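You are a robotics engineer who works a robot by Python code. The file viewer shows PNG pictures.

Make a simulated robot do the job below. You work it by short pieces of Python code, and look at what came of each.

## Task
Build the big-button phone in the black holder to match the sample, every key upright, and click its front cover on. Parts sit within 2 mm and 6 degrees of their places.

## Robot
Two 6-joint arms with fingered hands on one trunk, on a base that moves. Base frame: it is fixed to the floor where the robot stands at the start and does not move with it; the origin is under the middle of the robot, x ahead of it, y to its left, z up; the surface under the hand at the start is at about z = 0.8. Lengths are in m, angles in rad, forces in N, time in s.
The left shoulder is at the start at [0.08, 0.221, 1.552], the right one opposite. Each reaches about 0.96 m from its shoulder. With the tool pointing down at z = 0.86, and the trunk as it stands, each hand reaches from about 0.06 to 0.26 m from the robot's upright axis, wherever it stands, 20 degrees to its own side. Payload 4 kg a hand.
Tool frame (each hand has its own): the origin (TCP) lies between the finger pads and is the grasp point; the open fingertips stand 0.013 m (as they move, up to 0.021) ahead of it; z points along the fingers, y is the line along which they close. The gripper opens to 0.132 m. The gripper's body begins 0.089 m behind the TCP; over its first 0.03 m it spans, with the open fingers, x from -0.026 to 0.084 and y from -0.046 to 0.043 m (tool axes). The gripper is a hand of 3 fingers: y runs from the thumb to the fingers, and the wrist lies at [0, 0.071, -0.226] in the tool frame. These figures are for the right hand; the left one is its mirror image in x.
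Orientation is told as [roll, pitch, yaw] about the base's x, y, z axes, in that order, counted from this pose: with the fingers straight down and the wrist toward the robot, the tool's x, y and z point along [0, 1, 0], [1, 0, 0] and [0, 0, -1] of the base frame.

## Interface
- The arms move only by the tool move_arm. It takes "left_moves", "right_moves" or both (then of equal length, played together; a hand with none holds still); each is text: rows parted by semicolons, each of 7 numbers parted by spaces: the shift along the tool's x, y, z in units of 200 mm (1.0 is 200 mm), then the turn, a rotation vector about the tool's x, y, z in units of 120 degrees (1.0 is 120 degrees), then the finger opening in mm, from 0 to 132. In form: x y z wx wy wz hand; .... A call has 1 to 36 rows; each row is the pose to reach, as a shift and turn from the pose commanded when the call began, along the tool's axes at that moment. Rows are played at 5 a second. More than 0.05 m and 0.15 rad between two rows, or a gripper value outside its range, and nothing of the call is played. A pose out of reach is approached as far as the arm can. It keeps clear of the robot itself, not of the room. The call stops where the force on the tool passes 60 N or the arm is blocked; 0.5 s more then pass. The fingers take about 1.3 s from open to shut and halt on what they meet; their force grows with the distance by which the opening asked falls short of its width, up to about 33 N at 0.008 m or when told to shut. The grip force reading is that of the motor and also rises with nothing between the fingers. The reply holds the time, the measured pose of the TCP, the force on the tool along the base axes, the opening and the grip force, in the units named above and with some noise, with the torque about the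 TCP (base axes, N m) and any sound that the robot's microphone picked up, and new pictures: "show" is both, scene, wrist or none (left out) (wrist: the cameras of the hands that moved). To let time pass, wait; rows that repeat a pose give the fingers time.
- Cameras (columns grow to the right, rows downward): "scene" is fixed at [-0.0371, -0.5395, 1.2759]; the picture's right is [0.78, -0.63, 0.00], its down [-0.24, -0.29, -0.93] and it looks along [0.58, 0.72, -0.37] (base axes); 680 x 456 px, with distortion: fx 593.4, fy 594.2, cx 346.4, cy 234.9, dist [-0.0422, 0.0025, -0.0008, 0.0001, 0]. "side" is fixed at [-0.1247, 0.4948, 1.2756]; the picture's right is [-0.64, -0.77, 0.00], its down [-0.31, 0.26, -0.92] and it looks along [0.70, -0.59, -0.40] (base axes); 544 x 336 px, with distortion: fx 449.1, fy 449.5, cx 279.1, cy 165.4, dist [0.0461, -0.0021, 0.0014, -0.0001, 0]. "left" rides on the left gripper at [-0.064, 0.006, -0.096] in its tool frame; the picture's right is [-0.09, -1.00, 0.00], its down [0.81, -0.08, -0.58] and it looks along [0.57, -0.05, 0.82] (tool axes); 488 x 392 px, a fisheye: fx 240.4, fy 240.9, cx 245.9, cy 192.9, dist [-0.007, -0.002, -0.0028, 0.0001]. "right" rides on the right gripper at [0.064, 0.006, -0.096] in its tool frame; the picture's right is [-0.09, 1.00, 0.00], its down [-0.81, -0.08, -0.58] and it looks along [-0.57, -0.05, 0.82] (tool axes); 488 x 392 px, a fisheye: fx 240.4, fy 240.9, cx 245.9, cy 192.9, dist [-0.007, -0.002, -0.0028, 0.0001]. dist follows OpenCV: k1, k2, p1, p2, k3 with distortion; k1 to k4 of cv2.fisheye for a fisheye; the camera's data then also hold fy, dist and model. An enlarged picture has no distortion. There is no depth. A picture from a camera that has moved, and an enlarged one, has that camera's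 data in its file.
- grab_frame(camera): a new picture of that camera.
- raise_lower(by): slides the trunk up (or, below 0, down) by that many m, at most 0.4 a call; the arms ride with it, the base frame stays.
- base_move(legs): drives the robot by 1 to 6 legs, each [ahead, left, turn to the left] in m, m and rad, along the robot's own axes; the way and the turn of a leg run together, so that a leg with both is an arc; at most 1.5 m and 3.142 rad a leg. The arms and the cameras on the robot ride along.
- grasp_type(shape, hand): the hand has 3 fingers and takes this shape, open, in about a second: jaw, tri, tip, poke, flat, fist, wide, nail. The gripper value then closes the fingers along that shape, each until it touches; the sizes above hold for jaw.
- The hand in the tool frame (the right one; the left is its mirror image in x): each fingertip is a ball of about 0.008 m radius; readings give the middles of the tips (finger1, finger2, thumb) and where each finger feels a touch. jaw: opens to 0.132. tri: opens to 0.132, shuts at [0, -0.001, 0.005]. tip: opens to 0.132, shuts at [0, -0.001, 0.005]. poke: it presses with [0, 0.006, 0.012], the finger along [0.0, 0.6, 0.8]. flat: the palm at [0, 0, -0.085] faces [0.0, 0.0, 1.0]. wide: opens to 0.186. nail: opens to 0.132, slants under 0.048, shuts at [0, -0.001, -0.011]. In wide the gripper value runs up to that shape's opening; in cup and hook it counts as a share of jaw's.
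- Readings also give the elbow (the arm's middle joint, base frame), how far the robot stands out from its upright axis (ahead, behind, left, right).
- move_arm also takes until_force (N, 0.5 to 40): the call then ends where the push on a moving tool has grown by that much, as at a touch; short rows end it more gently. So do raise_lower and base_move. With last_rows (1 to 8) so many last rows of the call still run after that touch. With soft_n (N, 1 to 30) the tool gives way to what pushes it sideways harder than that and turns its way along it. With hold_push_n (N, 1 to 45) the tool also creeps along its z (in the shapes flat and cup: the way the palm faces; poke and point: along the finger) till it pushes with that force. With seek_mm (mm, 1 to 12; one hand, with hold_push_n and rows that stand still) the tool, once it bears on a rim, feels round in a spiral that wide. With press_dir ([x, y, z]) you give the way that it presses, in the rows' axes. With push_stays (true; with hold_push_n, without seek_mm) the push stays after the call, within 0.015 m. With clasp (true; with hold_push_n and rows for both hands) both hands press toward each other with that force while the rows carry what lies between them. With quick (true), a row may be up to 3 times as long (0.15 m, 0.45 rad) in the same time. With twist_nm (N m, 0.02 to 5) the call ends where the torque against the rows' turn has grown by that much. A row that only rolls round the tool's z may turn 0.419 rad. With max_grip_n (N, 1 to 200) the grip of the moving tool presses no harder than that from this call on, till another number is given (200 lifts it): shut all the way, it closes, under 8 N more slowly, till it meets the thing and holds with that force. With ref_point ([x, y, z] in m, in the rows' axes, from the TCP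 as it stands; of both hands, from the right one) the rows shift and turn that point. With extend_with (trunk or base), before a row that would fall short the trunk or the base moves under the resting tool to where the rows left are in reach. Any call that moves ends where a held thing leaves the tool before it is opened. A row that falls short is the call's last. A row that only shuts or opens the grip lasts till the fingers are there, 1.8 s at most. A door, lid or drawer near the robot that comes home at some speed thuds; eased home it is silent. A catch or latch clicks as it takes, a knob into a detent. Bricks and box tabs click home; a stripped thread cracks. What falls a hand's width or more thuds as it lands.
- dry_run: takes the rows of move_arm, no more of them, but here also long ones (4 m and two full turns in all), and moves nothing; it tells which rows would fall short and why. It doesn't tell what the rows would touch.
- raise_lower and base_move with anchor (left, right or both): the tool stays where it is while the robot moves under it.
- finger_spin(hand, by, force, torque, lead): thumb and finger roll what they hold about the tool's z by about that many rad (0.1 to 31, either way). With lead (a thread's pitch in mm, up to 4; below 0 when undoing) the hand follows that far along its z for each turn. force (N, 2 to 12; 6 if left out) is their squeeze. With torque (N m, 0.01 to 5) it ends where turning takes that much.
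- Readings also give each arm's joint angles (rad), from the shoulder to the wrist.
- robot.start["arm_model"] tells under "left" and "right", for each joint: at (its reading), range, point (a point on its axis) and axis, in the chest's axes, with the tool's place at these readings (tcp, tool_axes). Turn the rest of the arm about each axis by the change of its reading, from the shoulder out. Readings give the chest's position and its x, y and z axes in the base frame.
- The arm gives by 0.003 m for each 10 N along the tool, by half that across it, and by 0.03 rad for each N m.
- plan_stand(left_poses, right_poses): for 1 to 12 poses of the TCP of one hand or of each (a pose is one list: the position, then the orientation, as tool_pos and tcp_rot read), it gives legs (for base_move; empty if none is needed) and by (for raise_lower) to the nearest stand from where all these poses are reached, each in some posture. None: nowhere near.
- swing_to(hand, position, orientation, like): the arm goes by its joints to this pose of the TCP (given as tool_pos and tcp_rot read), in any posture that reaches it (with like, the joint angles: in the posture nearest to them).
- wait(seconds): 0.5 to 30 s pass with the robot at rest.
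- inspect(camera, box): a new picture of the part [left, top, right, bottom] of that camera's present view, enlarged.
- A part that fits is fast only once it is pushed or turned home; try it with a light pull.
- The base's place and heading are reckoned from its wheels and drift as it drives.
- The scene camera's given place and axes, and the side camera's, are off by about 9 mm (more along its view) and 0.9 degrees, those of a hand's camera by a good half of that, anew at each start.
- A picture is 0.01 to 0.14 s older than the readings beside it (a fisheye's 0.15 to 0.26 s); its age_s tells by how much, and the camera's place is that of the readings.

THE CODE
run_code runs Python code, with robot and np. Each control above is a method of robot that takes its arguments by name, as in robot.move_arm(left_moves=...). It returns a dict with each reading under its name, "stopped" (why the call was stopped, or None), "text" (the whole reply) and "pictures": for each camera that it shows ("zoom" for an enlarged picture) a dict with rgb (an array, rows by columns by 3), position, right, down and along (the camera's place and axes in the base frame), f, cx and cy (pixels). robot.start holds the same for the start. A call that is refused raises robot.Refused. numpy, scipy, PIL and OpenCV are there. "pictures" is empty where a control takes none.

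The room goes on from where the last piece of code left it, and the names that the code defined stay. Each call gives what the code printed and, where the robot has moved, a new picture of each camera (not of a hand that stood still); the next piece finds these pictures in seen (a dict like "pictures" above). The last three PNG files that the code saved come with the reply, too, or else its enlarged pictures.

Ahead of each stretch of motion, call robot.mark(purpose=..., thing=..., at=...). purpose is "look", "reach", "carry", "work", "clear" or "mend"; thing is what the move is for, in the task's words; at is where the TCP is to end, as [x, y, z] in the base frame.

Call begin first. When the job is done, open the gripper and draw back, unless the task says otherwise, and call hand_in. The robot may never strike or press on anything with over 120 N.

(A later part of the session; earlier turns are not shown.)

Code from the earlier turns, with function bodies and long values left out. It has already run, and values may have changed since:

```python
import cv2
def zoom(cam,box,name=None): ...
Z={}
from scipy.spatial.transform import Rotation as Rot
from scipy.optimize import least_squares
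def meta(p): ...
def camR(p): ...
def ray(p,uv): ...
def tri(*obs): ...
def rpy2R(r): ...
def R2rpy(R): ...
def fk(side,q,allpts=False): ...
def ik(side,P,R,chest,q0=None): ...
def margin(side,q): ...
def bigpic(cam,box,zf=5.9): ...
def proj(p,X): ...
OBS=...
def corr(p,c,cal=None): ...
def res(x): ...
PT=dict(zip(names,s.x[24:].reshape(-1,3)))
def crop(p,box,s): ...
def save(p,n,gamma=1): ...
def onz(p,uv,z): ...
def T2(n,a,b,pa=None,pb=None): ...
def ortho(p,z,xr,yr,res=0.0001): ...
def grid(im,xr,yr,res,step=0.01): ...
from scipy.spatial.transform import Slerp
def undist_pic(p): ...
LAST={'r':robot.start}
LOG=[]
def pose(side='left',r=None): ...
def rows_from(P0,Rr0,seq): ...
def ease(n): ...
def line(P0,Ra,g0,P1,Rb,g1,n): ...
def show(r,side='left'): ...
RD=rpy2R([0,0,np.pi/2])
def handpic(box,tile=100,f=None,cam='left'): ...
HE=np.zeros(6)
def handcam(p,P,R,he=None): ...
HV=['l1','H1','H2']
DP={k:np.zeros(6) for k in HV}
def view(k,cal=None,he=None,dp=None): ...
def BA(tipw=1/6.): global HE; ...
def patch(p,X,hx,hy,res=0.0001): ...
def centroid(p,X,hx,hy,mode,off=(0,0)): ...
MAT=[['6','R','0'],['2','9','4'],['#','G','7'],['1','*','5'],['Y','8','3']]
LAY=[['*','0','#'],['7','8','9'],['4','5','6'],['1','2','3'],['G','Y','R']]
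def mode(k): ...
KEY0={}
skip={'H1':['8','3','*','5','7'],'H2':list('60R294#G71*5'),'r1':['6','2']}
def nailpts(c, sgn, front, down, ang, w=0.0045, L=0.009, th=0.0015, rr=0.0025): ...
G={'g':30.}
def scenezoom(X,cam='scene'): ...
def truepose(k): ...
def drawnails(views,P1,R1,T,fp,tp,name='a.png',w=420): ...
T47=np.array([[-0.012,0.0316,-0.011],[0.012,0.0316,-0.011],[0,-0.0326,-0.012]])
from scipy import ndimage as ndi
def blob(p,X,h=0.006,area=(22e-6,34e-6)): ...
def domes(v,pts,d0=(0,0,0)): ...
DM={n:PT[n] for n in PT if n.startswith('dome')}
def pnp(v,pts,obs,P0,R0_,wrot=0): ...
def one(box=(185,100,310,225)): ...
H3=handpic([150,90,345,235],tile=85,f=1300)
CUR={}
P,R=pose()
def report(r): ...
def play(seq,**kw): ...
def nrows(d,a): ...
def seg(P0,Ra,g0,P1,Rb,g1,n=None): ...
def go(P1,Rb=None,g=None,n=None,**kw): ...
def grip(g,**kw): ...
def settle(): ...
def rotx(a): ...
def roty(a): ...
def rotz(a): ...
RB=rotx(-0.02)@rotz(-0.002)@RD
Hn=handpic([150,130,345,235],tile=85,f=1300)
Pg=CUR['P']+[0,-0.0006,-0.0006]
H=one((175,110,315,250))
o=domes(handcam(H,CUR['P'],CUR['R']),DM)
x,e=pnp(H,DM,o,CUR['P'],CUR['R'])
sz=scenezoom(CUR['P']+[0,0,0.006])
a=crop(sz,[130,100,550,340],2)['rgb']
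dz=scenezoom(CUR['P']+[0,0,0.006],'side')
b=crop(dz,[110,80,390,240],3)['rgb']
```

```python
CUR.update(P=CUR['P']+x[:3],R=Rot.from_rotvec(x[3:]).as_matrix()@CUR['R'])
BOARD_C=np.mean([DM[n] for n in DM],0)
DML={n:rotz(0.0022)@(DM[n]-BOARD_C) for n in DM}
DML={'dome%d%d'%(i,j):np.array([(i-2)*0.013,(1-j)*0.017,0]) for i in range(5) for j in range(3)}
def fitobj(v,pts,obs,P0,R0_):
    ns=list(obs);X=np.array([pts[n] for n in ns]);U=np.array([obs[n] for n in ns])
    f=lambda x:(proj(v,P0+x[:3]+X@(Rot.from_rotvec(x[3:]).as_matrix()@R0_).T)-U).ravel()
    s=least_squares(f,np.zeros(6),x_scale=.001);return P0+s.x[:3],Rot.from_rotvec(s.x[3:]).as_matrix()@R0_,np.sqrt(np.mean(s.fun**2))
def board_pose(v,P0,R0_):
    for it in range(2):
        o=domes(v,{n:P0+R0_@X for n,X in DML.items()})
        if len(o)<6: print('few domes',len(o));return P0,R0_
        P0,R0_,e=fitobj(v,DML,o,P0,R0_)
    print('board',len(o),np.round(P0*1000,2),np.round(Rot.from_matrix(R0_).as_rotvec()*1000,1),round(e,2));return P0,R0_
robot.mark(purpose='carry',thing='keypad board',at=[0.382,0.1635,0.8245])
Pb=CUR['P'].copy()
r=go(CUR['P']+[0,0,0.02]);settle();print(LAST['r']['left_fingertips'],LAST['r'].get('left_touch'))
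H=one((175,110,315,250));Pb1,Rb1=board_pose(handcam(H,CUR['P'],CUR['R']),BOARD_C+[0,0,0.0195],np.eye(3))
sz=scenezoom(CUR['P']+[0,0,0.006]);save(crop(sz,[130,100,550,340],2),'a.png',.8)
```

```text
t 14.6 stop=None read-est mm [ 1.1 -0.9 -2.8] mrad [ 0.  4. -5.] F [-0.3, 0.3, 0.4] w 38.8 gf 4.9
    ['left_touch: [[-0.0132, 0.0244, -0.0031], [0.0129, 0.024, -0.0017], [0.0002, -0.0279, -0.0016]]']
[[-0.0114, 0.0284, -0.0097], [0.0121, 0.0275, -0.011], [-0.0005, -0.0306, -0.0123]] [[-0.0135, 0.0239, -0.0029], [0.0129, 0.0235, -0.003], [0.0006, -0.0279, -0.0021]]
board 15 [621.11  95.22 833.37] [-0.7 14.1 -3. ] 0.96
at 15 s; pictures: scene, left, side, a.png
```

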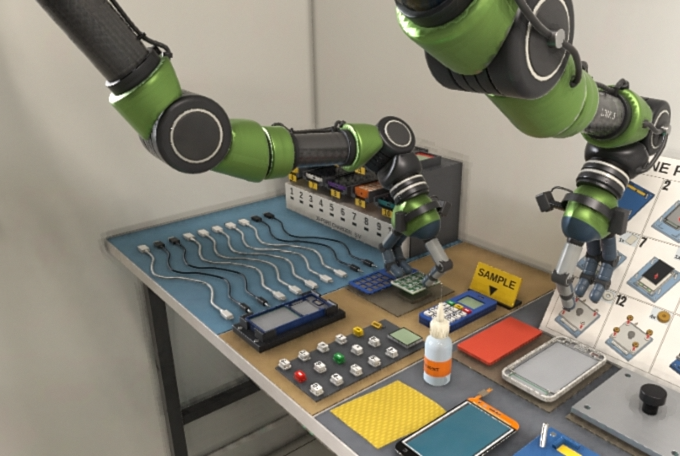

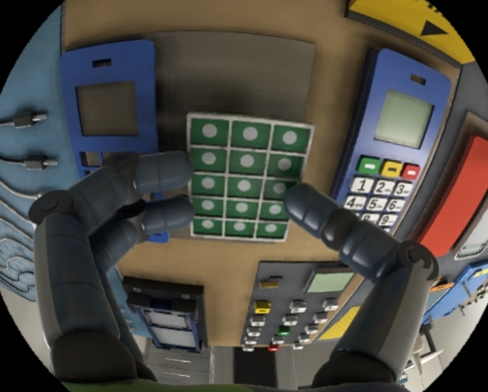

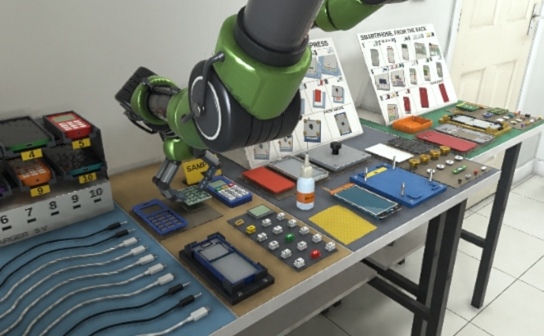

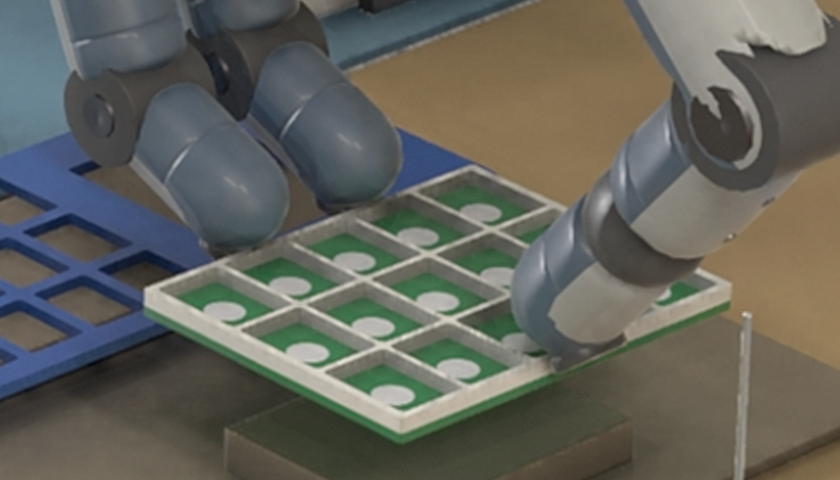

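```python
def sample(v,P):
    uv=proj(v,P.reshape(-1,3)).astype(np.float32).reshape(*P.shape[:-1],2)
    return cv2.remap(v['rgb'],uv[...,0],uv[...,1],cv2.INTER_CUBIC).astype(float)
FN={'green':lambda c:c[...,1]-0.5*(c[...,0]+c[...,2]),'dark':lambda c:-c.mean(-1),'lum':lambda c:c.mean(-1),'yel':lambda c:c[...,0]-c[...,2],'blue':lambda c:c[...,2]-c[...,0],'max':lambda c:c.max(-1),'r':lambda c:c[...,0]}
def edge_obs(v,A,B,n,rng,fn,kind,m=5,thr=10,occ=None,half=0.0005):
    A,B,n=map(np.array,(A,B,n));u=(B-A)/np.linalg.norm(B-A);ds=np.arange(-rng,rng+1e-9,0.00004);out=[]
    for t in (np.linspace(0,1,m) if m>1 else [0.5]):
        X=A+t*(B-A)
        if occ is not None and occ(X): continue
        P=X+np.linspace(-half,half,9)[:,None,None]*u+ds[None,:,None]*n
        c=sample(v,P)
        if c.sum(-1).min()<2: continue
        g=FN[fn](c).mean(0)
        if kind=='ridge':
            g=ndi.gaussian_filter1d(g,2);i=np.argmax(g)
            if i<3 or i>len(g)-4: continue
            lo=max(g[:i].min(),g[i:].min())
            if g[i]-lo<thr: continue
            lab,_=ndi.label(g>(g[i]+lo)/2);w=(lab==lab[i])*(g-(g[i]+lo)/2);d=(w*ds).sum()/w.sum()
        else:
            dg=kind*ndi.gaussian_filter1d(g,2.5,order=1,mode='nearest');i=np.argmax(dg)
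            if i<2 or i>len(g)-3 or dg[i]*8<thr: continue
            lab,_=ndi.label(dg>dg[i]*.6);w=(lab==lab[i])*(dg-dg[i]*.6);d=(w*ds).sum()/w.sum()
        out.append(proj(v,X+d*n)[0])
    return out
def linedist(v,A,B,pts):
    a,b=proj(v,np.array([A,B]));t=(b-a)/np.linalg.norm(b-a);return (np.array(pts)-a)@np.array([-t[1],t[0]])
def rect_sides(c,hx,hy,yaw,mx=0.0,my=0.0):
    R=rotz(yaw);c=np.array(c);f=lambda x,y:c+R@[x,y,0]
    return {'far':(f(hx,hy-my),f(hx,-hy+my),R[:,0]),'near':(f(-hx,hy-my),f(-hx,-hy+my),-R[:,0]),'left':(f(hx-mx,hy),f(-hx+mx,hy),R[:,1]),'right':(f(hx-mx,-hy),f(-hx+mx,-hy),-R[:,1])}
def fit_rect(views,x0,fn,kind,mx,my,rng=0.0012,fixz=False,thr=10):
    x=np.array(x0,float)
    for it in range(3):
        sd=rect_sides(x[:3],x[3],x[4],x[5],mx,my);ob=[]
        for v,sides in views:
            for s_ in sides:
                o=edge_obs(v,*sd[s_],rng,fn,kind,m=9,thr=thr)
                if o: ob.append((v,s_,o))
        def f(y):
            sd=rect_sides(y[:3],y[3],y[4],y[5],mx,my)
            return np.r_[np.concatenate([linedist(v,*sd[s_][:2],o) for v,s_,o in ob]),(y-x0)*[10,10,1e5 if fixz else 10,10,10,1]]
        s=least_squares(f,x,x_scale=.001,loss='cauchy',f_scale=.5);x=s.x
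    print(np.round(x*1000,2),'med res',np.median(np.abs(s.fun)).round(2),[(s_,len(o)) for v,s_,o in ob]);return x
Sc=view('S0');Dc=view('D0');V1=view('H1');V2=view('H2')
for k in HV: DP[k]=DP[k].copy()
# keep stored hand views consistent with the shifted hand-eye offset
for k in ['l1','H1','H2','H3']:
    P,R=pose('left',Z[k]['reading']);DP[k][:3]-=R@np.array([0.001,-0.0007,0.0006])
V1=view('H1');V2=view('H2')
print(proj(V1,PT['KG'])-OBS['KG']['H1'])
GR=fit_rect([(Sc,['far','left']),(Dc,['far','right']),(V1,['near','left','right'])],[0.3815,0.161,0.8208,0.033,0.0255,0],'green','ridge',0.012,0.006,rng=0.002,thr=5)
BK=fit_rect([(Sc,['far','left','near']),(Dc,['far','right','near','left'])],[0.4372,0.161,0.8208,0.0163,0.020,0],'dark','ridge',0.009,0.009,rng=0.0016)
```

```text
[[ 0.1004 -0.0235]]
[381.66 160.95 820.82  32.77  25.55  -3.26] med res 0.12 [('far', 9), ('left', 9), ('far', 9), ('right', 9), ('near', 9), ('left', 4), ('right', 9)]
[437.59 160.83 820.72  16.49  20.52  -3.03] med res 0.23 [('far', 9), ('left', 9), ('near', 9), ('far', 9), ('right', 9), ('near', 9), ('left', 9)]
at 15 s; pictures: none, as the robot has not moved
```

```python
def bez(P0,Ra,g0,P1,Rb,g1,h0,h1,n=None,gs=(0.2,0.8),via=None):
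    P0=np.array(P0,float);P1=np.array(P1,float);t=np.linspace(0,1,400)[:,None]
    C=[P0,P0+[0,0,h0],P0+[0,0,h0]]+([np.array(via)] if via is not None else [])+[P1+[0,0,h1],P1+[0,0,h1],P1]
    from math import comb
    N=len(C)-1;B=sum(comb(N,i)*t**i*(1-t)**(N-i)*C[i] for i in range(N+1))
    L=np.r_[0,np.cumsum(np.linalg.norm(np.diff(B,axis=0),axis=1))]
    a=Rot.from_matrix(Ra.T@Rb).magnitude();n=n or int(max(np.ceil(L[-1]/0.026)+2,np.ceil(a/0.07)+1,np.ceil(np.sqrt(L[-1]/0.0012))))
    sl=Slerp([0,1],Rot.from_matrix([Ra,Rb]));out=[];k=np.arange(1,n+1)/n;S=k**3*(10-15*k+6*k*k)*0.5+0.5*ease(n)
    for s in S:
        P=np.array([np.interp(s*L[-1],L,B[:,i]) for i in range(3)]);w=np.clip((s-0.04)/0.92,0,1);wg=np.clip((s-gs[0])/(gs[1]-gs[0]),0,1)
        out.append((P,sl(w).as_matrix(),g0+(g1-g0)*wg))
    out[-1]=(P1,Rb,g1);return out
def arc(P1,Rb,g=None,h0=0.02,h1=0.02,n=None,via=None,**kw):
    return play(bez(CUR['P'],CUR['R'],G['g'],P1,Rb,G['g'] if g is None else g,h0,h1,n,via=via),**kw)
def occluder(v,P,R,tips,extra=None,margin=0.0012):
    pts=[];rad=[]
    for i,t in enumerate(np.array(tips)):
        ch=[t,t+[0,0.026,-0.008],t+[0,0.043,-0.036]] if i<2 else [t,t+[0,-0.040,-0.034]]
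        for a,b in zip(ch[:-1],ch[1:]):
            for s in np.linspace(0,1,8): pts.append(a+(b-a)*s);rad.append(0.0085+min(0.0035,np.linalg.norm(a+(b-a)*s-t)*0.13))
    W=P+np.array(pts)@R.T-v['position'];rad=np.array(rad)+margin
    def occ(X,m=0):
        d=X-v['position'];d=d/np.linalg.norm(d)
        if (np.linalg.norm(np.cross(W,d),axis=1)<rad+m).any(): return True
        return extra(X,m) if extra else False
    return occ
def slab(v,c,R,hx,hy):
    def f(X,m=0):
        o=R.T@(v['position']-c);d=R.T@(X-v['position']);q=o-d*o[2]/d[2];return abs(q[0])<hx+m and abs(q[1])<hy+m
    return f
def blobs(v,pts,occ=None):
    out={}
    for n,X in pts.items():
        if occ is not None and occ(X,0.003): continue
        c=blob(v,X,area=(27.5e-6,33e-6))
        if c is not None: out[n]=c[0]
    return out
def board_pose(v,P0,R0_,occ=None,which=None):
    for it in range(3):
        o=blobs(v,{n:P0+R0_@X for n,X in DML.items() if which is None or n in which},occ)
        if len(o)<5: print('few domes',len(o));return P0,R0_
        P0,R0_,e=fitobj(v,DML,o,P0,R0_)
    print('board',len(o),np.round(P0*1000,2),np.round(Rot.from_matrix(R0_).as_rotvec()*1000,1),round(e,2));return P0,R0_
v=handcam(H,CUR['P'],CUR['R']);occ=occluder(v,CUR['P'],CUR['R'],LAST['r']['left_fingertips'])
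Pb1,Rb1=board_pose(v,Pb1,Rb1,occ)
HELD=(CUR['R'].T@(Pb1-CUR['P']),CUR['R'].T@Rb1);print(HELD[0])
def tool_for(Pobj,Robj,held=None):
    p,r=held or HELD;R=Robj@r.T;return np.array(Pobj)-R@p,R
YAW=-0.0031
Pt,Rt=tool_for([0.38166,0.16095,0.8335],rotz(YAW));print(Pt,R2rpy(Rt))
robot.mark(purpose='carry',thing='keypad board',at=[float(a) for a in Pt])
r=arc(Pt,Rt,h0=0.022,h1=0.025);settle()
H=handpic([150,55,370,235],tile=110,f=1050);save(H,'a.png',.8)
```

```text
board 14 [621.29  95.19 833.64] [ 0.2 10.1 -2. ] 0.13
[-0.0001 -0.0025 -0.002 ]
[0.3816 0.1634 0.8315] [-0.0148  0.0185  1.5724]
t 18.5 stop=None read-est mm [2.  1.9 0.4] mrad [-3.  6. -5.] F [-0.7, -0.1, 0.1] w 39.0 gf 5.4
    ['left_touch: [[-0.0135, 0.0237, -0.0034], [0.0125, 0.024, -0.0023], [-0.0001, -0.0282, -0.0009]]']
at 19 s; pictures: scene, left, side, a.png
```

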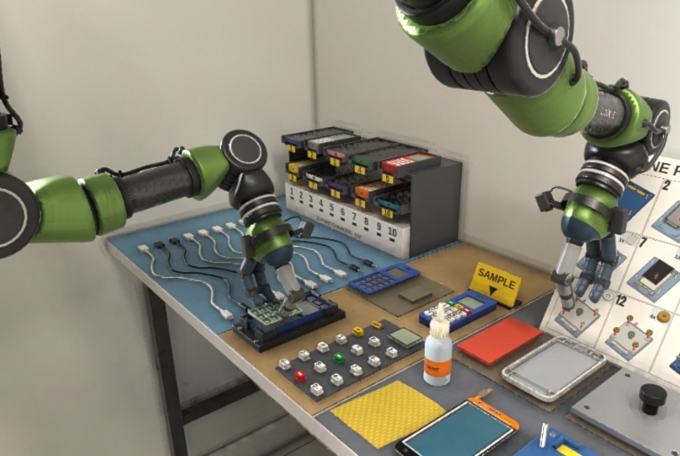

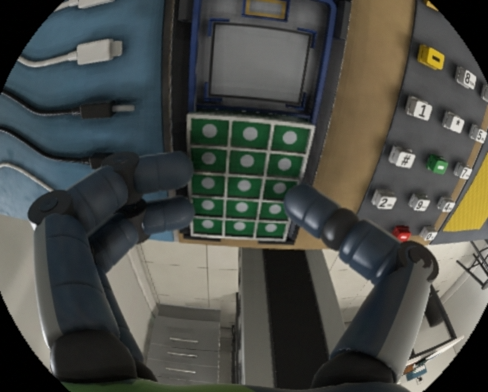

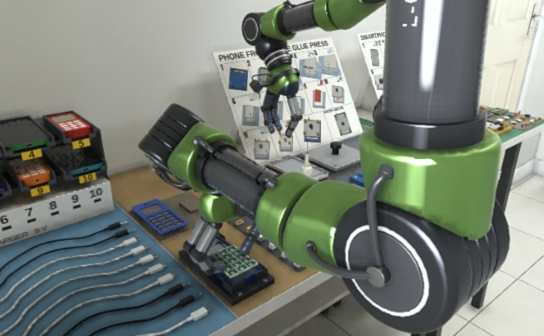

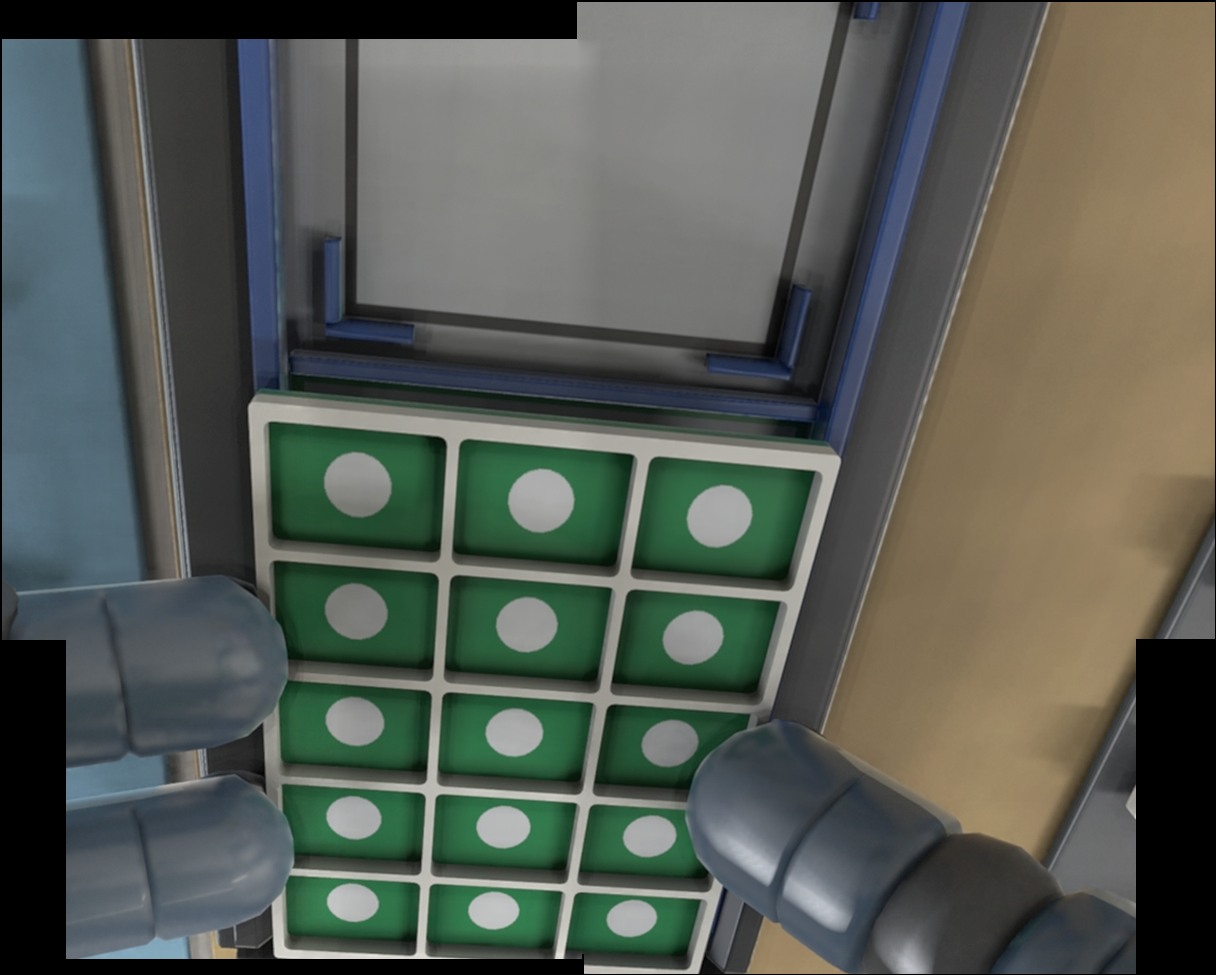

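```python
RAW={k:v for k,v in robot.start['pictures']['left'].items() if k!='rgb'}
def fishproj(X):
    v=handcam(RAW,CUR['P'],CUR['R']);c=(np.atleast_2d(X)-v['position'])@camR(v);r=np.hypot(c[:,0],c[:,1]);th=np.arctan2(r,c[:,2]);d=RAW['dist']
    td=th*(1+d[0]*th**2+d[1]*th**4+d[2]*th**6);return np.c_[RAW['cx']+RAW['f']*td*c[:,0]/r,RAW['cy']+RAW['fy']*td*c[:,1]/r]
def tile(X,pad=14,minw=82):
    uv=fishproj(X);lo=uv.min(0)-pad;hi=uv.max(0)+pad;w=max(minw,*(hi-lo));c=(lo+hi)/2
    l=int(np.clip(c[0]-w/2,0,488-w));t=int(np.clip(c[1]-w/2,0,392-w))
    p=robot.inspect(camera='left',box=[l,t,int(l+w),int(t+w)])['pictures']['zoom'];p['reading']=LAST['r'];return p
def inview(v,X,m=0.005):
    uv=proj(v,np.array(X)+np.array([[m,m,0],[m,-m,0],[-m,m,0],[-m,-m,0]]));h,w=v['rgb'].shape[:2]
    return (uv>2).all() and (uv[:,0]<w-2).all() and (uv[:,1]<h-2).all()
# ink centroid relative to key-top centre, and key top centres on the mat
KEYC={};INK={}
def keyedges(c,yaw): return rect_sides(c,0.005,0.007,yaw,0.002,0.002)
INKW={k:PT['K'+k].copy() for k in KEY0}
ONMAT=set(KEY0)
LINES={'bk':[(A,B,n,'dark') for A,B,n in rect_sides(BK[:3],BK[3],BK[4],BK[5],0.002,0.002).values()]}
INKS={}   # name -> (key centre, ink point, key)
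DOTS={}
def locate(pics,extra=None,lines=('bk',),mat=True,update=True,rng0=0.003,wrot=150,verbose=True):
    P,R=CUR['P'].copy(),CUR['R'].copy();tips=LAST['r']['left_fingertips']
    for it in range(4):
        po=[];lo=[];rng=rng0 if it==0 else 0.0013
        for p in pics:
            v=handcam(p,P,R);occ=occluder(v,P,R,tips,extra(v,P,R) if extra else None)
            for L in lines:
                for A,B,n,fn in LINES[L]:
                    o=edge_obs(v,A,B,n,rng,fn,'ridge',m=7,occ=lambda X:occ(X,0.001) or not inview(v,X,0.002))
                    if o: lo.append((p,A,B,o))
            if it>0 or not lo:
                cand=[(KEY0c[k],INKW[k],k) for k in ONMAT] if mat else []
                for c,X,k in cand+list(INKS.values()):
                    if inview(v,c,0.007) and not occ(c,0.006):
                        q=centroid(v,c,0.0042,0.0062,mode(k))
                        if q is not None: po.append((p,X,q[0],k))
                for n,uv in blobs(v,{n:X for n,X in DOTS.items() if inview(v,X)},occ).items(): po.append((p,DOTS[n],uv,n))
        def f(x):
            Pn,Rn=P+x[:3],Rot.from_rotvec(x[3:]).as_matrix()@R;r=[]
            vs={id(p):handcam(p,Pn,Rn) for p in pics}
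            for p,A,B,o in lo: r.append(linedist(vs[id(p)],A,B,o)*0.5*1000/p['f'])
            for p,X,uv,k in po: r.append((proj(vs[id(p)],X)[0]-uv)*1000/p['f'])
            r.append(Rot.from_matrix(Rn@CUR['R'].T).as_rotvec()*wrot);return np.concatenate(r)
        s=least_squares(f,np.zeros(6),x_scale=.001,loss='cauchy' if it else 'soft_l1',f_scale=0.7);P,R=P+s.x[:3],Rot.from_rotvec(s.x[3:]).as_matrix()@R
    if verbose: print('locate d mm',np.round((P-CUR['P'])*1000,2),'mrad',np.round(Rot.from_matrix(R@CUR['R'].T).as_rotvec()*1000,1),'pts',len(po),'edge',sum(len(l[3]) for l in lo),'res med/90',np.round(np.percentile(np.abs(s.fun),[50,90]),2))
    if update: CUR.update(P=P,R=R)
    return P,R
# key-top centres from their edges in the stored views
KEY0c={}
for k in KEY0:
    fn={'G':'green','R':'r','Y':'r'}.get(k,'lum')
    views=[(Sc,['far','left']),(Dc,['far','right'])]+([(V1,['near'])] if k not in skip['H1']+['6','R','0'] else [])
    x=np.r_[KEY0[k][:2]-[0.0003,0.0002],PT['K'+k][2]]
    for it in range(2):
        sd=keyedges(x,-0.003);ob=[(v,s_,edge_obs(v,*sd[s_],0.0012,fn,-1,m=5)) for v,ss in views[:2] for s_ in ss]
        f=lambda y:np.concatenate([linedist(v,*rect_sides([y[0],y[1],x[2]],0.005,y[2],-0.003)[s_][:2],o) for v,s_,o in ob if o])
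        s=least_squares(f,[x[0],x[1],0.007],x_scale=.001,loss='soft_l1');x[:2]=s.x[:2]
    KEY0c[k]=x;print(k,np.round(x*1000,2),'hy',round(s.x[2]*1000,2),'ink',np.round((INKW[k]-x)[:2]*1000,2))
```

```text
6 [331.71  62.53 815.79] hy 6.88 ink [-0.07  2.64]
R [331.62  25.08 815.78] hy 6.94 ink [0.08 0.02]
0 [331.42 -12.28 815.8 ] hy 6.89 ink [0.06 2.49]
2 [365.1   62.43 815.77] hy 6.9 ink [-0.17  2.39]
9 [364.98  25.02 815.79] hy 6.9 ink [0.2  2.73]
4 [364.81 -12.38 815.84] hy 6.85 ink [-0.17  1.92]
# [398.51  62.32 815.78] hy 6.87 ink [0.22 0.06]
G [398.29  24.98 815.82] hy 6.69 ink [ 0.24 -0.09]
7 [398.14 -12.48 815.9 ] hy 6.78 ink [0.73 2.16]
1 [431.93  62.23 815.78] hy 6.87 ink [-0.2   0.03]
* [431.8   24.81 815.8 ] hy 6.89 ink [1.88 0.12]
5 [431.62 -12.55 815.84] hy 6.85 ink [0.02 2.46]
Y [465.36  62.13 815.79] hy 6.9 ink [ 0.12 -0.06]
8 [465.18  24.71 815.82] hy 6.86 ink [0.04 2.66]
3 [465.01 -12.66 815.87] hy 6.81 ink [-0.1   2.07]
at 19 s; pictures: none, as the robot has not moved
```

```python
ij=np.array([[1,i,j] for i in range(5) for j in range(3)],float);ks=[MAT[i][j] for i in range(5) for j in range(3)]
co=np.linalg.lstsq(ij,np.array([KEY0c[k] for k in ks]),rcond=None)[0];print(co*1000)
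for k,row in zip(ks,ij): KEY0c[k]=row@co+[0.00013,-0.00003,0]
INK={k:rotz(-YAW)@(INKW[k]-KEY0c[k])*[1,1,0] for k in ks}
def shell_tiles(keys=True):
    ts=[tile([[0.456,0.183,.821],[0.456,0.138,.821],[0.419,0.183,.821],[0.419,0.138,.821]],pad=8)]
    if keys:
        K=[KEY0c[k] for k in['Y','1','#','8','*','G'] if k in ONMAT]
        if K: ts.append(tile(K,pad=18))
    return ts
ts=shell_tiles();print([ (t['f'],t['cx']) for t in ts])
ext=lambda v,P,R:slab(v,P+R@HELD[0],R@HELD[1],0.036,0.028)
locate(ts,ext)
H=one((175,110,315,250));v=handcam(H,CUR['P'],CUR['R']);occ=occluder(v,CUR['P'],CUR['R'],LAST['r']['left_fingertips'])
Pb1,Rb1=board_pose(v,CUR['P']+CUR['R']@HELD[0],CUR['R']@HELD[1],occ)
HELD=(CUR['R'].T@(Pb1-CUR['P']),CUR['R'].T@Rb1);print(HELD[0])
sz=scenezoom(CUR['P']+[0.01,0,0.0]);c=crop(sz,[100,100,600,360],2.2)
def drawbox(c,P,R,hx,hy,col=(255,0,0)):
    cv2.polylines(c['rgb'],[np.round(proj(c,P+np.array([[hx,hy,0],[hx,-hy,0],[-hx,-hy,0],[-hx,hy,0]])@R.T)*8).astype(np.int32)],True,col,1,cv2.LINE_AA,3)
drawbox(c,Pb1+[0,0,0.0014],Rb1,0.03355,0.02625);save(c,'a.png',.8)
```

```text
[[331.7207  62.5153 815.7611]
 [ 33.4018  -0.0956   0.0077]
 [ -0.1594 -37.3988   0.0351]]
[(599.5, 202.0), (231.8, -9.3)]
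locate d mm [1.   1.48 0.49] mrad [ 1.2  6.9 -4.3] pts 9 edge 40 res med/90 [0.21 0.61]
board 15 [382.76 162.42 834.05] [ 5.  -1.  -7.5] 0.12
[-0.0002 -0.0025 -0.0021]
at 19 s; pictures: a.png
```

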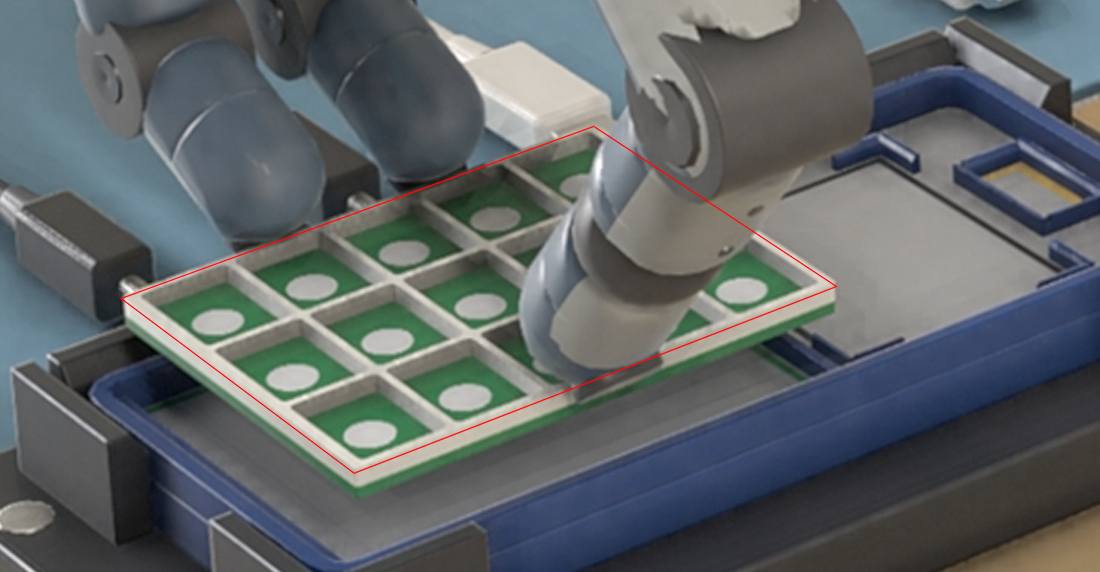

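```python
BT=np.array([0.38166,0.16095,0.8236])
Pt,Rt=tool_for(BT+[0,0,0.0056],rotz(YAW))
robot.mark(purpose='carry',thing='keypad board',at=[float(a) for a in Pt])
r=go(Pt,Rt,n=3);settle()
def meas_board():
    global HELD
    locate(shell_tiles(),ext)
    H=one((175,110,315,250));v=handcam(H,CUR['P'],CUR['R']);occ=occluder(v,CUR['P'],CUR['R'],LAST['r']['left_fingertips'])
    Pb1,Rb1=board_pose(v,CUR['P']+CUR['R']@HELD[0],CUR['R']@HELD[1],occ)
    HELD=(CUR['R'].T@(Pb1-CUR['P']),CUR['R'].T@Rb1);print('off target',np.round((Pb1-BT)*1000,2));return Pb1,Rb1
Pb1,Rb1=meas_board()
sz=scenezoom(CUR['P']+[0.01,0,0.0]);c=crop(sz,[100,100,600,360],2);save(c,'a.png',.8)
```

```text
t 19.9 stop=None read-est mm [-0.3 -0.6 -1.1] mrad [ 1. -2. -5.] F [-0.7, 0.2, 0.0] w 39.0 gf 5.1
    ['left_touch: [[-0.0138, 0.0242, -0.0023], [0.0125, 0.0236, -0.0029], [-0.0005, -0.0281, -0.0017]]']
locate d mm [-0.35 -0.83 -0.85] mrad [ 5.3 -0.8 -4.2] pts 8 edge 40 res med/90 [0.19 0.56]
board 15 [381.3  160.11 828.35] [ 5.5 -0.9 -7.3] 0.12
off target [-0.36 -0.84  4.75]
at 20 s; pictures: scene, left, side, a.png
```

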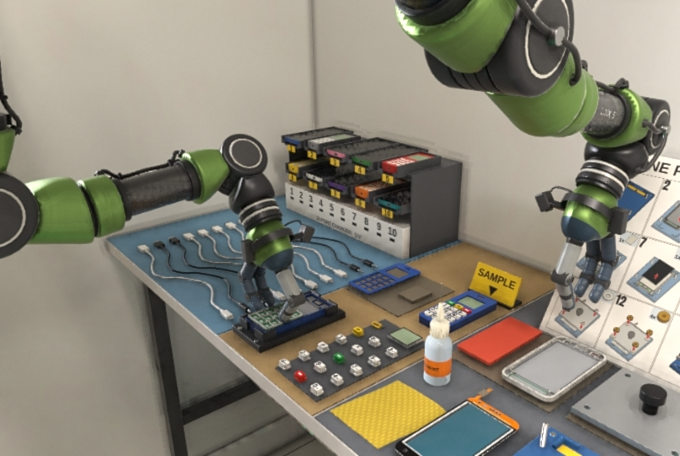

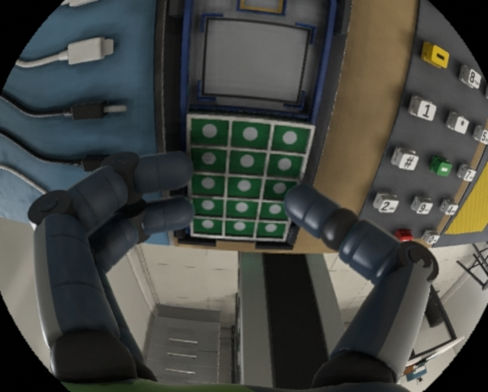

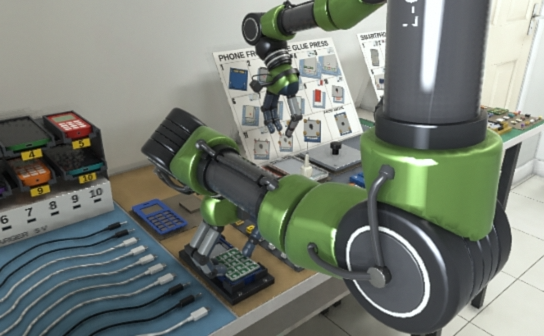

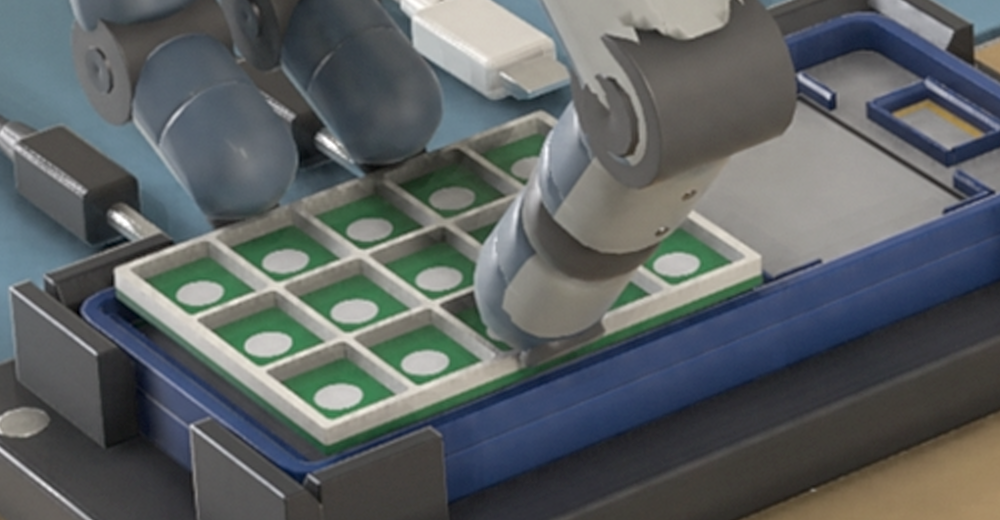

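```python
P1=CUR['P']+[0.0004,0.00085,0];P2=P1+[0,0,-0.0020]
robot.mark(purpose='carry',thing='keypad board',at=[float(a) for a in P2])
r=play([(P1,CUR['R'],30),((P1+P2)/2,CUR['R'],30),(P2,CUR['R'],30)]);settle();print(LAST['r']['left_mean force'])
Pb1,Rb1=meas_board()
sz=scenezoom(CUR['P']+[0.01,0,0.0]);c=crop(sz,[100,100,600,360],2);save(c,'a.png',.8)
```

```text
t 21.4 stop=None read-est mm [ 1.1  0.6 -0.2] mrad [-4. -1.  2.] F [0.2, 0.3, 0.4] w 39.3 gf 4.7
    ['left_touch: [[-0.0131, 0.0244, -0.0025], [0.0125, 0.0243, -0.0032], [-0.0002, -0.028, -0.0012]]']
[-0.47, -0.31, -0.09]
locate d mm [-0.07  0.78  0.14] mrad [0.4 0.  0.4] pts 8 edge 41 res med/90 [0.18 0.53]
board 15 [381.63 161.62 826.51] [ 6.9 -2.7 -6.8] 0.12
off target [-0.03  0.67  2.91]
at 22 s; pictures: scene, side, a.png
```

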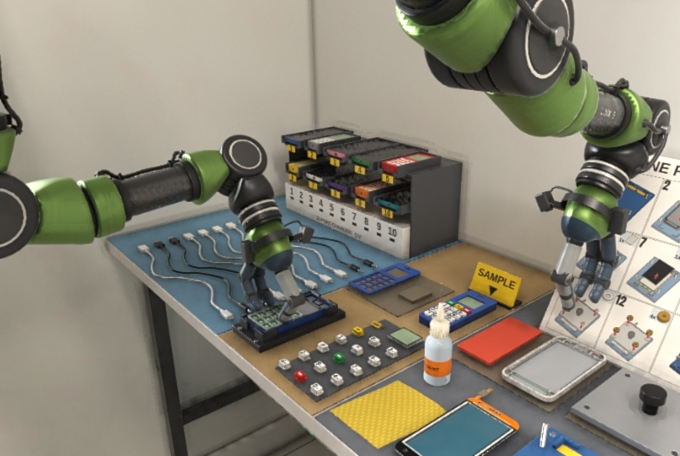

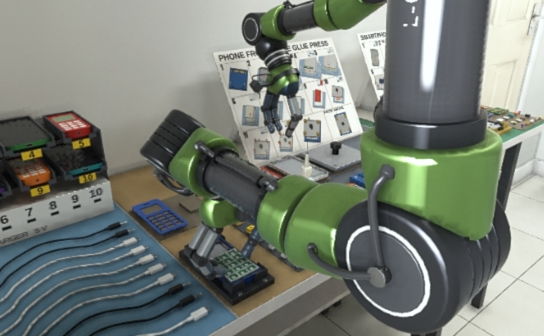

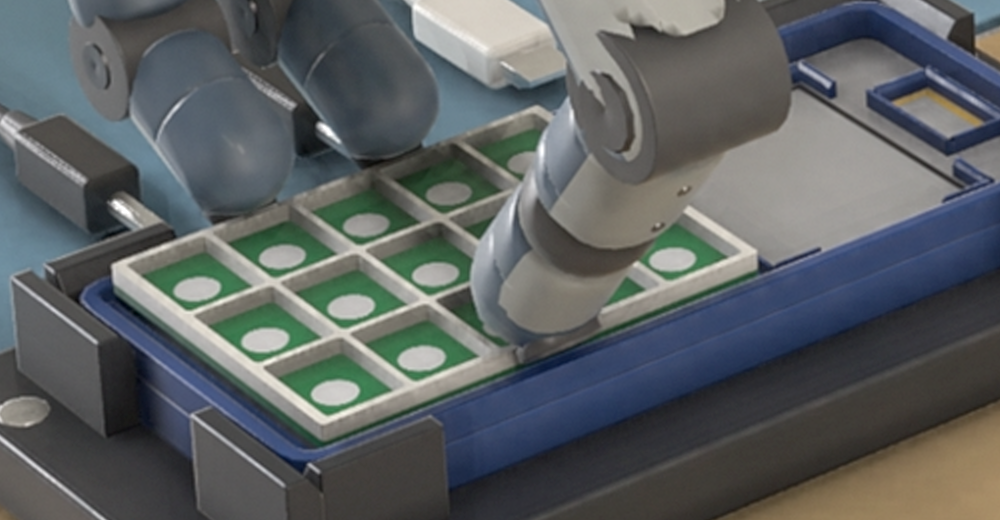

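```python
Pc=CUR['P'].copy()
robot.mark(purpose='clear',thing='keypad board',at=[float(a) for a in Pc])
r=grip(44);settle()
Pb1,Rb1=meas_board()
sz=scenezoom(CUR['P']+[0.01,0,0.0]);c=crop(sz,[100,100,600,360],2);save(c,'a.png',.8)
SCR=fit_rect([(Sc,['far','left','near','right']),(Dc,['far','right','near','left']),(V1,['far','left','right'])],[0.5098,0.0056,0.8122,0.0153,0.019,-0.003],'green',-1,0.003,0.003,rng=0.0012,thr=4)
print([ (n,PT[n]*1000) for n in['s_nl','s_nr','s_fl','s_fr']])
```

```text
t 22.6 stop=None read-est mm [ 1.1  0.  -0.5] mrad [-4. -1.  1.] F [0.3, 0.7, 0.0] w 42.1 gf 0.0
locate d mm [-0.05  0.15 -0.06] mrad [-0.1 -0.2 -0.2] pts 8 edge 40 res med/90 [0.2  0.47]
board 15 [381.6  161.46 822.63] [ 0.9  0.7 -3.2] 0.1
off target [-0.06  0.51 -0.97]
[509.91   5.55 812.25  15.11  19.1   -3.95] med res 0.09 [('far', 9), ('left', 9), ('near', 9), ('right', 9), ('far', 8), ('right', 9), ('near', 8), ('left', 9), ('far', 9), ('left', 9), ('right', 9)]
[('s_nl', array([492.9225,  25.76  , 812.2081])), ('s_nr', array([493.1262, -14.9893, 812.2218])), ('s_fl', array([526.648 ,  26.0012, 812.193 ])), ('s_fr', array([526.6566, -15.3796, 812.2159]))]
at 23 s; pictures: scene, left, side, a.png
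```

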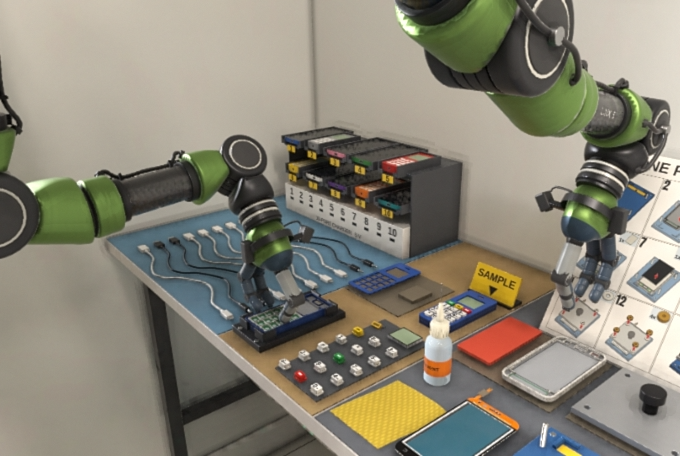

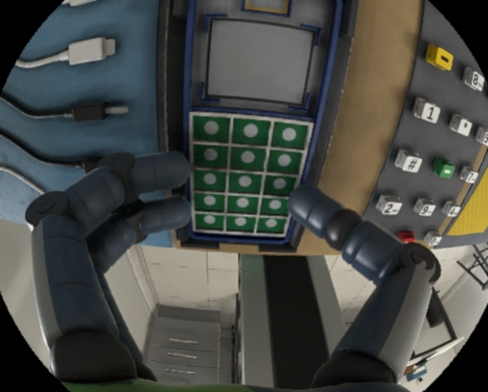

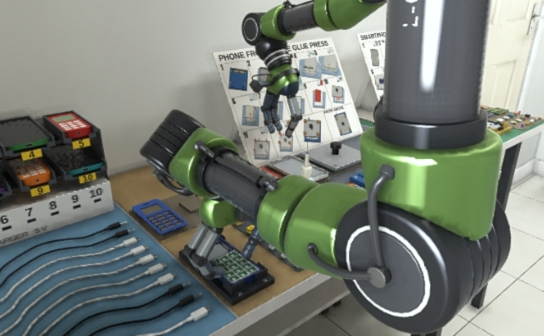

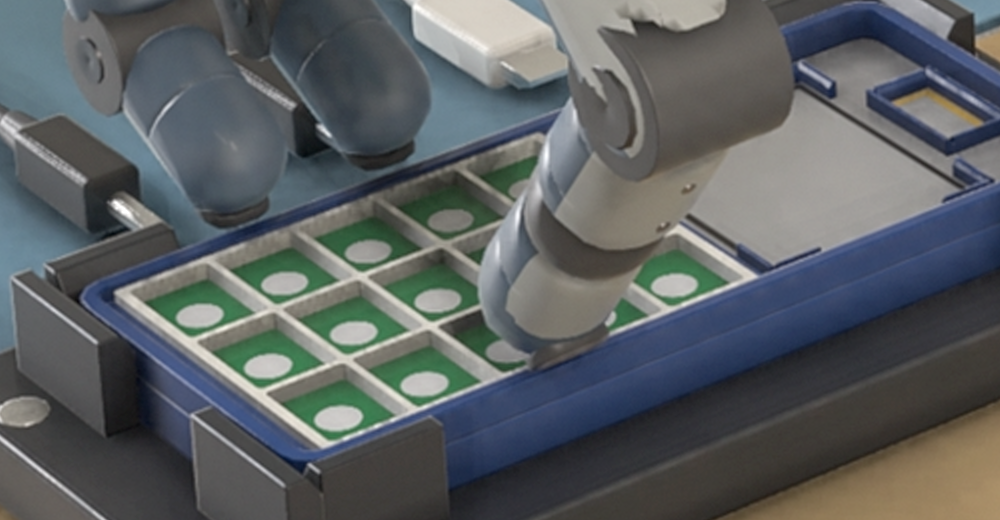

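```python
BP,BR=Pb1.copy(),rotz(-0.0032)
DOTS.update({n:BP+BR@X for n,X in DML.items()})
for i in range(5):
    for j in range(3):
        k=LAY[i][j];X=PT['S'+k];INKS['S'+k]=(X-INK[k],X.copy(),k)
def tiles(boxes=((170,20,320,170),(300,40,450,190),(185,140,315,270))):
    return [one(b) for b in boxes]
def tilt(yaw,a=-0.02): return rotz(yaw)@rotx(a)@RD
SC=SCR[:3].copy();RS=tilt(-0.0035)
Pgrasp=SC+[0,0.0023,-0.0037]
robot.mark(purpose='reach',thing='screen',at=[float(a) for a in Pgrasp])
r=arc(Pgrasp+[0,0,0.005],RS,g=36,h0=0.025,h1=0.035);settle()
ts=tiles();locate(ts,lines=())
print('to go',np.round((Pgrasp-CUR['P'])*1000,2),R2rpy(CUR['R']))
save(np.hstack([t['rgb'] for t in ts]),'a.png',.8)
```

```text
t 26.3 stop=None read-est mm [ 1.3 -1.5  2. ] mrad [-7. -6.  4.] F [0.3, -0.2, -0.3] w 36.0 gf 0.0
locate d mm [-8.16 12.62 -7.22] mrad [0. 0. 0.] pts 1 edge 0 res med/90 [0. 0.]
to go [  8.16 -12.62   2.22] [0.     0.02   1.5673]
at 27 s; pictures: scene, left, side, a.png
```

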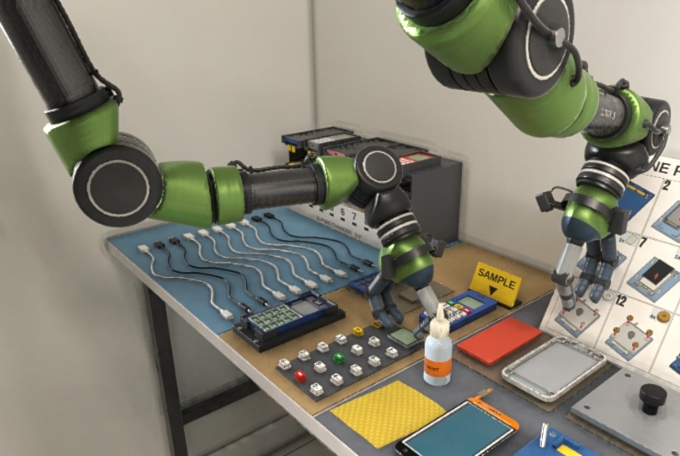

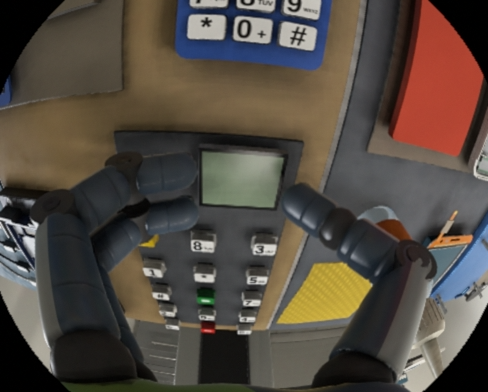

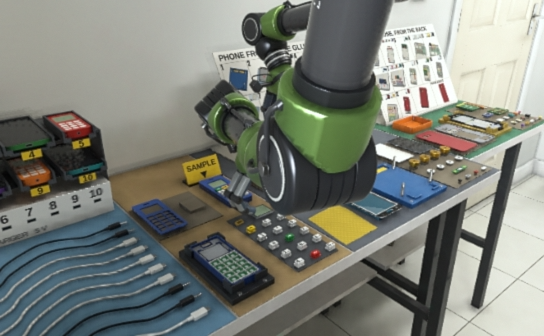

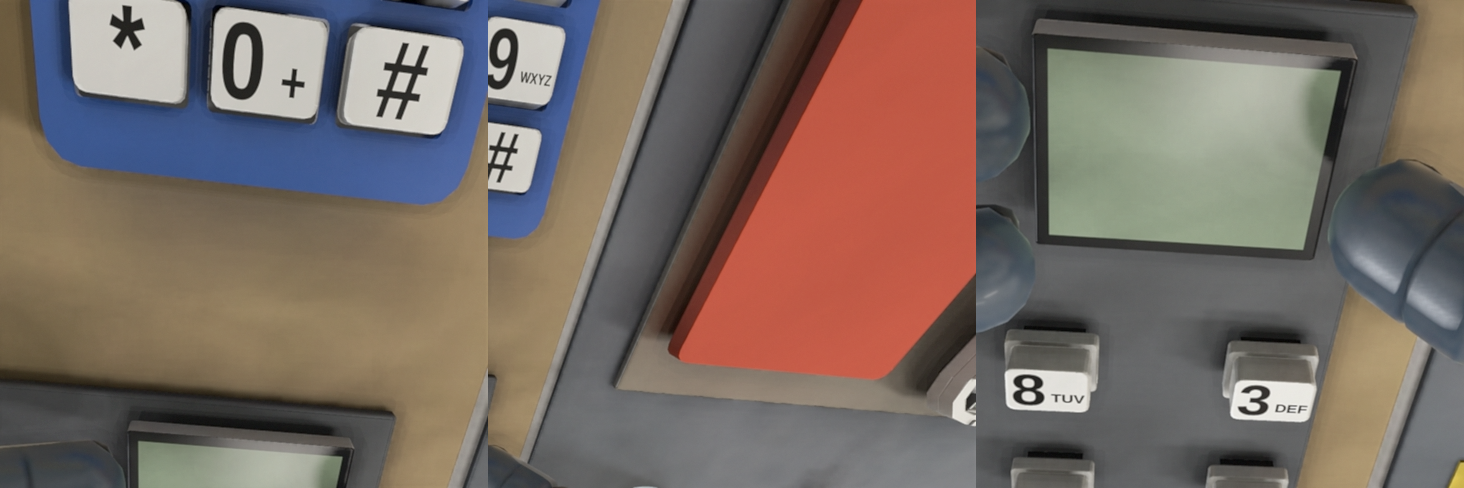

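```python
CUR.update(P=LOG[-1][0]['P'].copy(),R=LOG[-1][0]['R'].copy())
def gray(im,k): return {'dark':-im.mean(2),'darkr':-im[...,0],'bright':im[...,2]}[mode(k)].astype(np.float32)
TPL={k:gray(patch(V1,INKS['S'+k][0],0.0042,0.0062)[0],k) for k in KEY0}
def findkey(v,c,k,rng=0.003,thr=0.8):
    im,A,B=patch(v,c,0.0042+rng,0.0062+rng);g=cv2.GaussianBlur(gray(im,k),(0,0),1.2)
    m=cv2.matchTemplate(g,TPL[k],cv2.TM_CCOEFF_NORMED);i,j=np.unravel_index(np.argmax(m),m.shape)
    if m[i,j]<thr: return None
    c2=np.array(c)+[rng-i*1e-4,rng-j*1e-4,0];q=centroid(v,c2,0.0042,0.0062,mode(k))
    return None if q is None else q[0]
LINES={'bk':[(A,B,n,'dark','ridge') for A,B,n in rect_sides(BK[:3],BK[3],BK[4],BK[5],0.002,0.002).values()],
       'scr':[(A,B,n,'lum',-1) for A,B,n in rect_sides(SCR[:3],SCR[3],SCR[4],SCR[5],0.002,0.002).values()]}
ROFF={'p':np.array([0.0008,0.0002,-0.0002]),'r':np.array([-0.0042,-0.001,0.0005])}
def locate(pics,extra=None,lines=(),mat=True,update=True,wrot=400,verbose=True):
    Pr,Rr=pose();Pr=Pr-ROFF['p'];Rr=Rot.from_rotvec(-ROFF['r']).as_matrix()@Rr
    P,R=Pr.copy(),Rr.copy();tips=LAST['r']['left_fingertips']
    for it in range(3):
        po=[];lo=[];rng=0.0025 if it==0 else 0.0012
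        for p in pics:
            v=handcam(p,P,R);occ=occluder(v,P,R,tips,extra(v,P,R) if extra else None)
            for L in lines:
                for A,B,n,fn,kind in LINES[L]:
                    o=edge_obs(v,A,B,n,rng,fn,kind,m=7,occ=lambda X:occ(X,0.001) or not inview(v,X,0.002))
                    if o: lo.append((p,A,B,o))
            cand=[(KEY0c[k],INKW[k],k) for k in ONMAT] if mat else []
            for c,X,k in cand+list(INKS.values()):
                if (c-v['position'])@v['along']>0.03 and np.linalg.norm(c-v['position'])<0.23 and inview(v,c,0.0045) and not occ(c,0.004):
                    q=findkey(v,c,k,rng)
                    if q is not None: po.append((p,X,q,k))
            for n,uv in blobs(v,{n:X for n,X in DOTS.items() if inview(v,X,0.004)},occ).items(): po.append((p,DOTS[n],uv,n))
        def f(x):
            Pn,Rn=P+x[:3],Rot.from_rotvec(x[3:]).as_matrix()@R;r=[]
            vs={id(p):handcam(p,Pn,Rn) for p in pics}
            for p,A,B,o in lo: r.append(linedist(vs[id(p)],A,B,o)*0.5*1000/p['f'])
            for p,X,uv,k in po: r.append((proj(vs[id(p)],X)[0]-uv)*1000/p['f'])
            r.append(Rot.from_matrix(Rn@Rr.T).as_rotvec()*wrot);r.append((Pn-Pr)*300);return np.concatenate(r)
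        s=least_squares(f,np.zeros(6),x_scale=.001,loss='cauchy' if it else 'soft_l1',f_scale=0.7);P,R=P+s.x[:3],Rot.from_rotvec(s.x[3:]).as_matrix()@R
    sd=np.sqrt(np.diag(np.linalg.inv(s.jac.T@s.jac)))[:3]*0.4*1000
    if verbose: print('locate: vs est',np.round((P-CUR['P'])*1000,2),np.round(Rot.from_matrix(R@CUR['R'].T).as_rotvec()*1000,1),'vs read',np.round((P-Pr)*1000,1),np.round(Rot.from_matrix(R@Rr.T).as_rotvec()*1000,1),'pts',len(po),'edge',sum(len(l[3]) for l in lo),'res',np.round(np.percentile(np.abs(s.fun[:-6]),[50,90]),2),'sd',np.round(sd,2))
    assert len(po)+len(lo)>=3 and np.linalg.norm(P-Pr)<0.004,'locate unreliable'
    if update: CUR.update(P=P,R=R)
    return P,R
ts=tiles(((175,5,325,155),(180,140,315,275),(160,220,280,340)));locate(ts,lines=('scr',))
print('to go',np.round((Pgrasp-CUR['P'])*1000,2),R2rpy(CUR['R']))
```

```text
locate: vs est [ 1.28 -1.41  2.09] [-4.7 -5.6  3. ] vs read [0.8 0.  0. ] [-1.9 -0.6 -0.3] pts 13 edge 25 res [0.31 0.49] sd [0.02 0.02 0.04]
to go [-1.28  1.41 -7.09] [-0.0056  0.0247  1.5702]
at 27 s; pictures: 183_zoom.png, 184_zoom.png, 185_zoom.png
```

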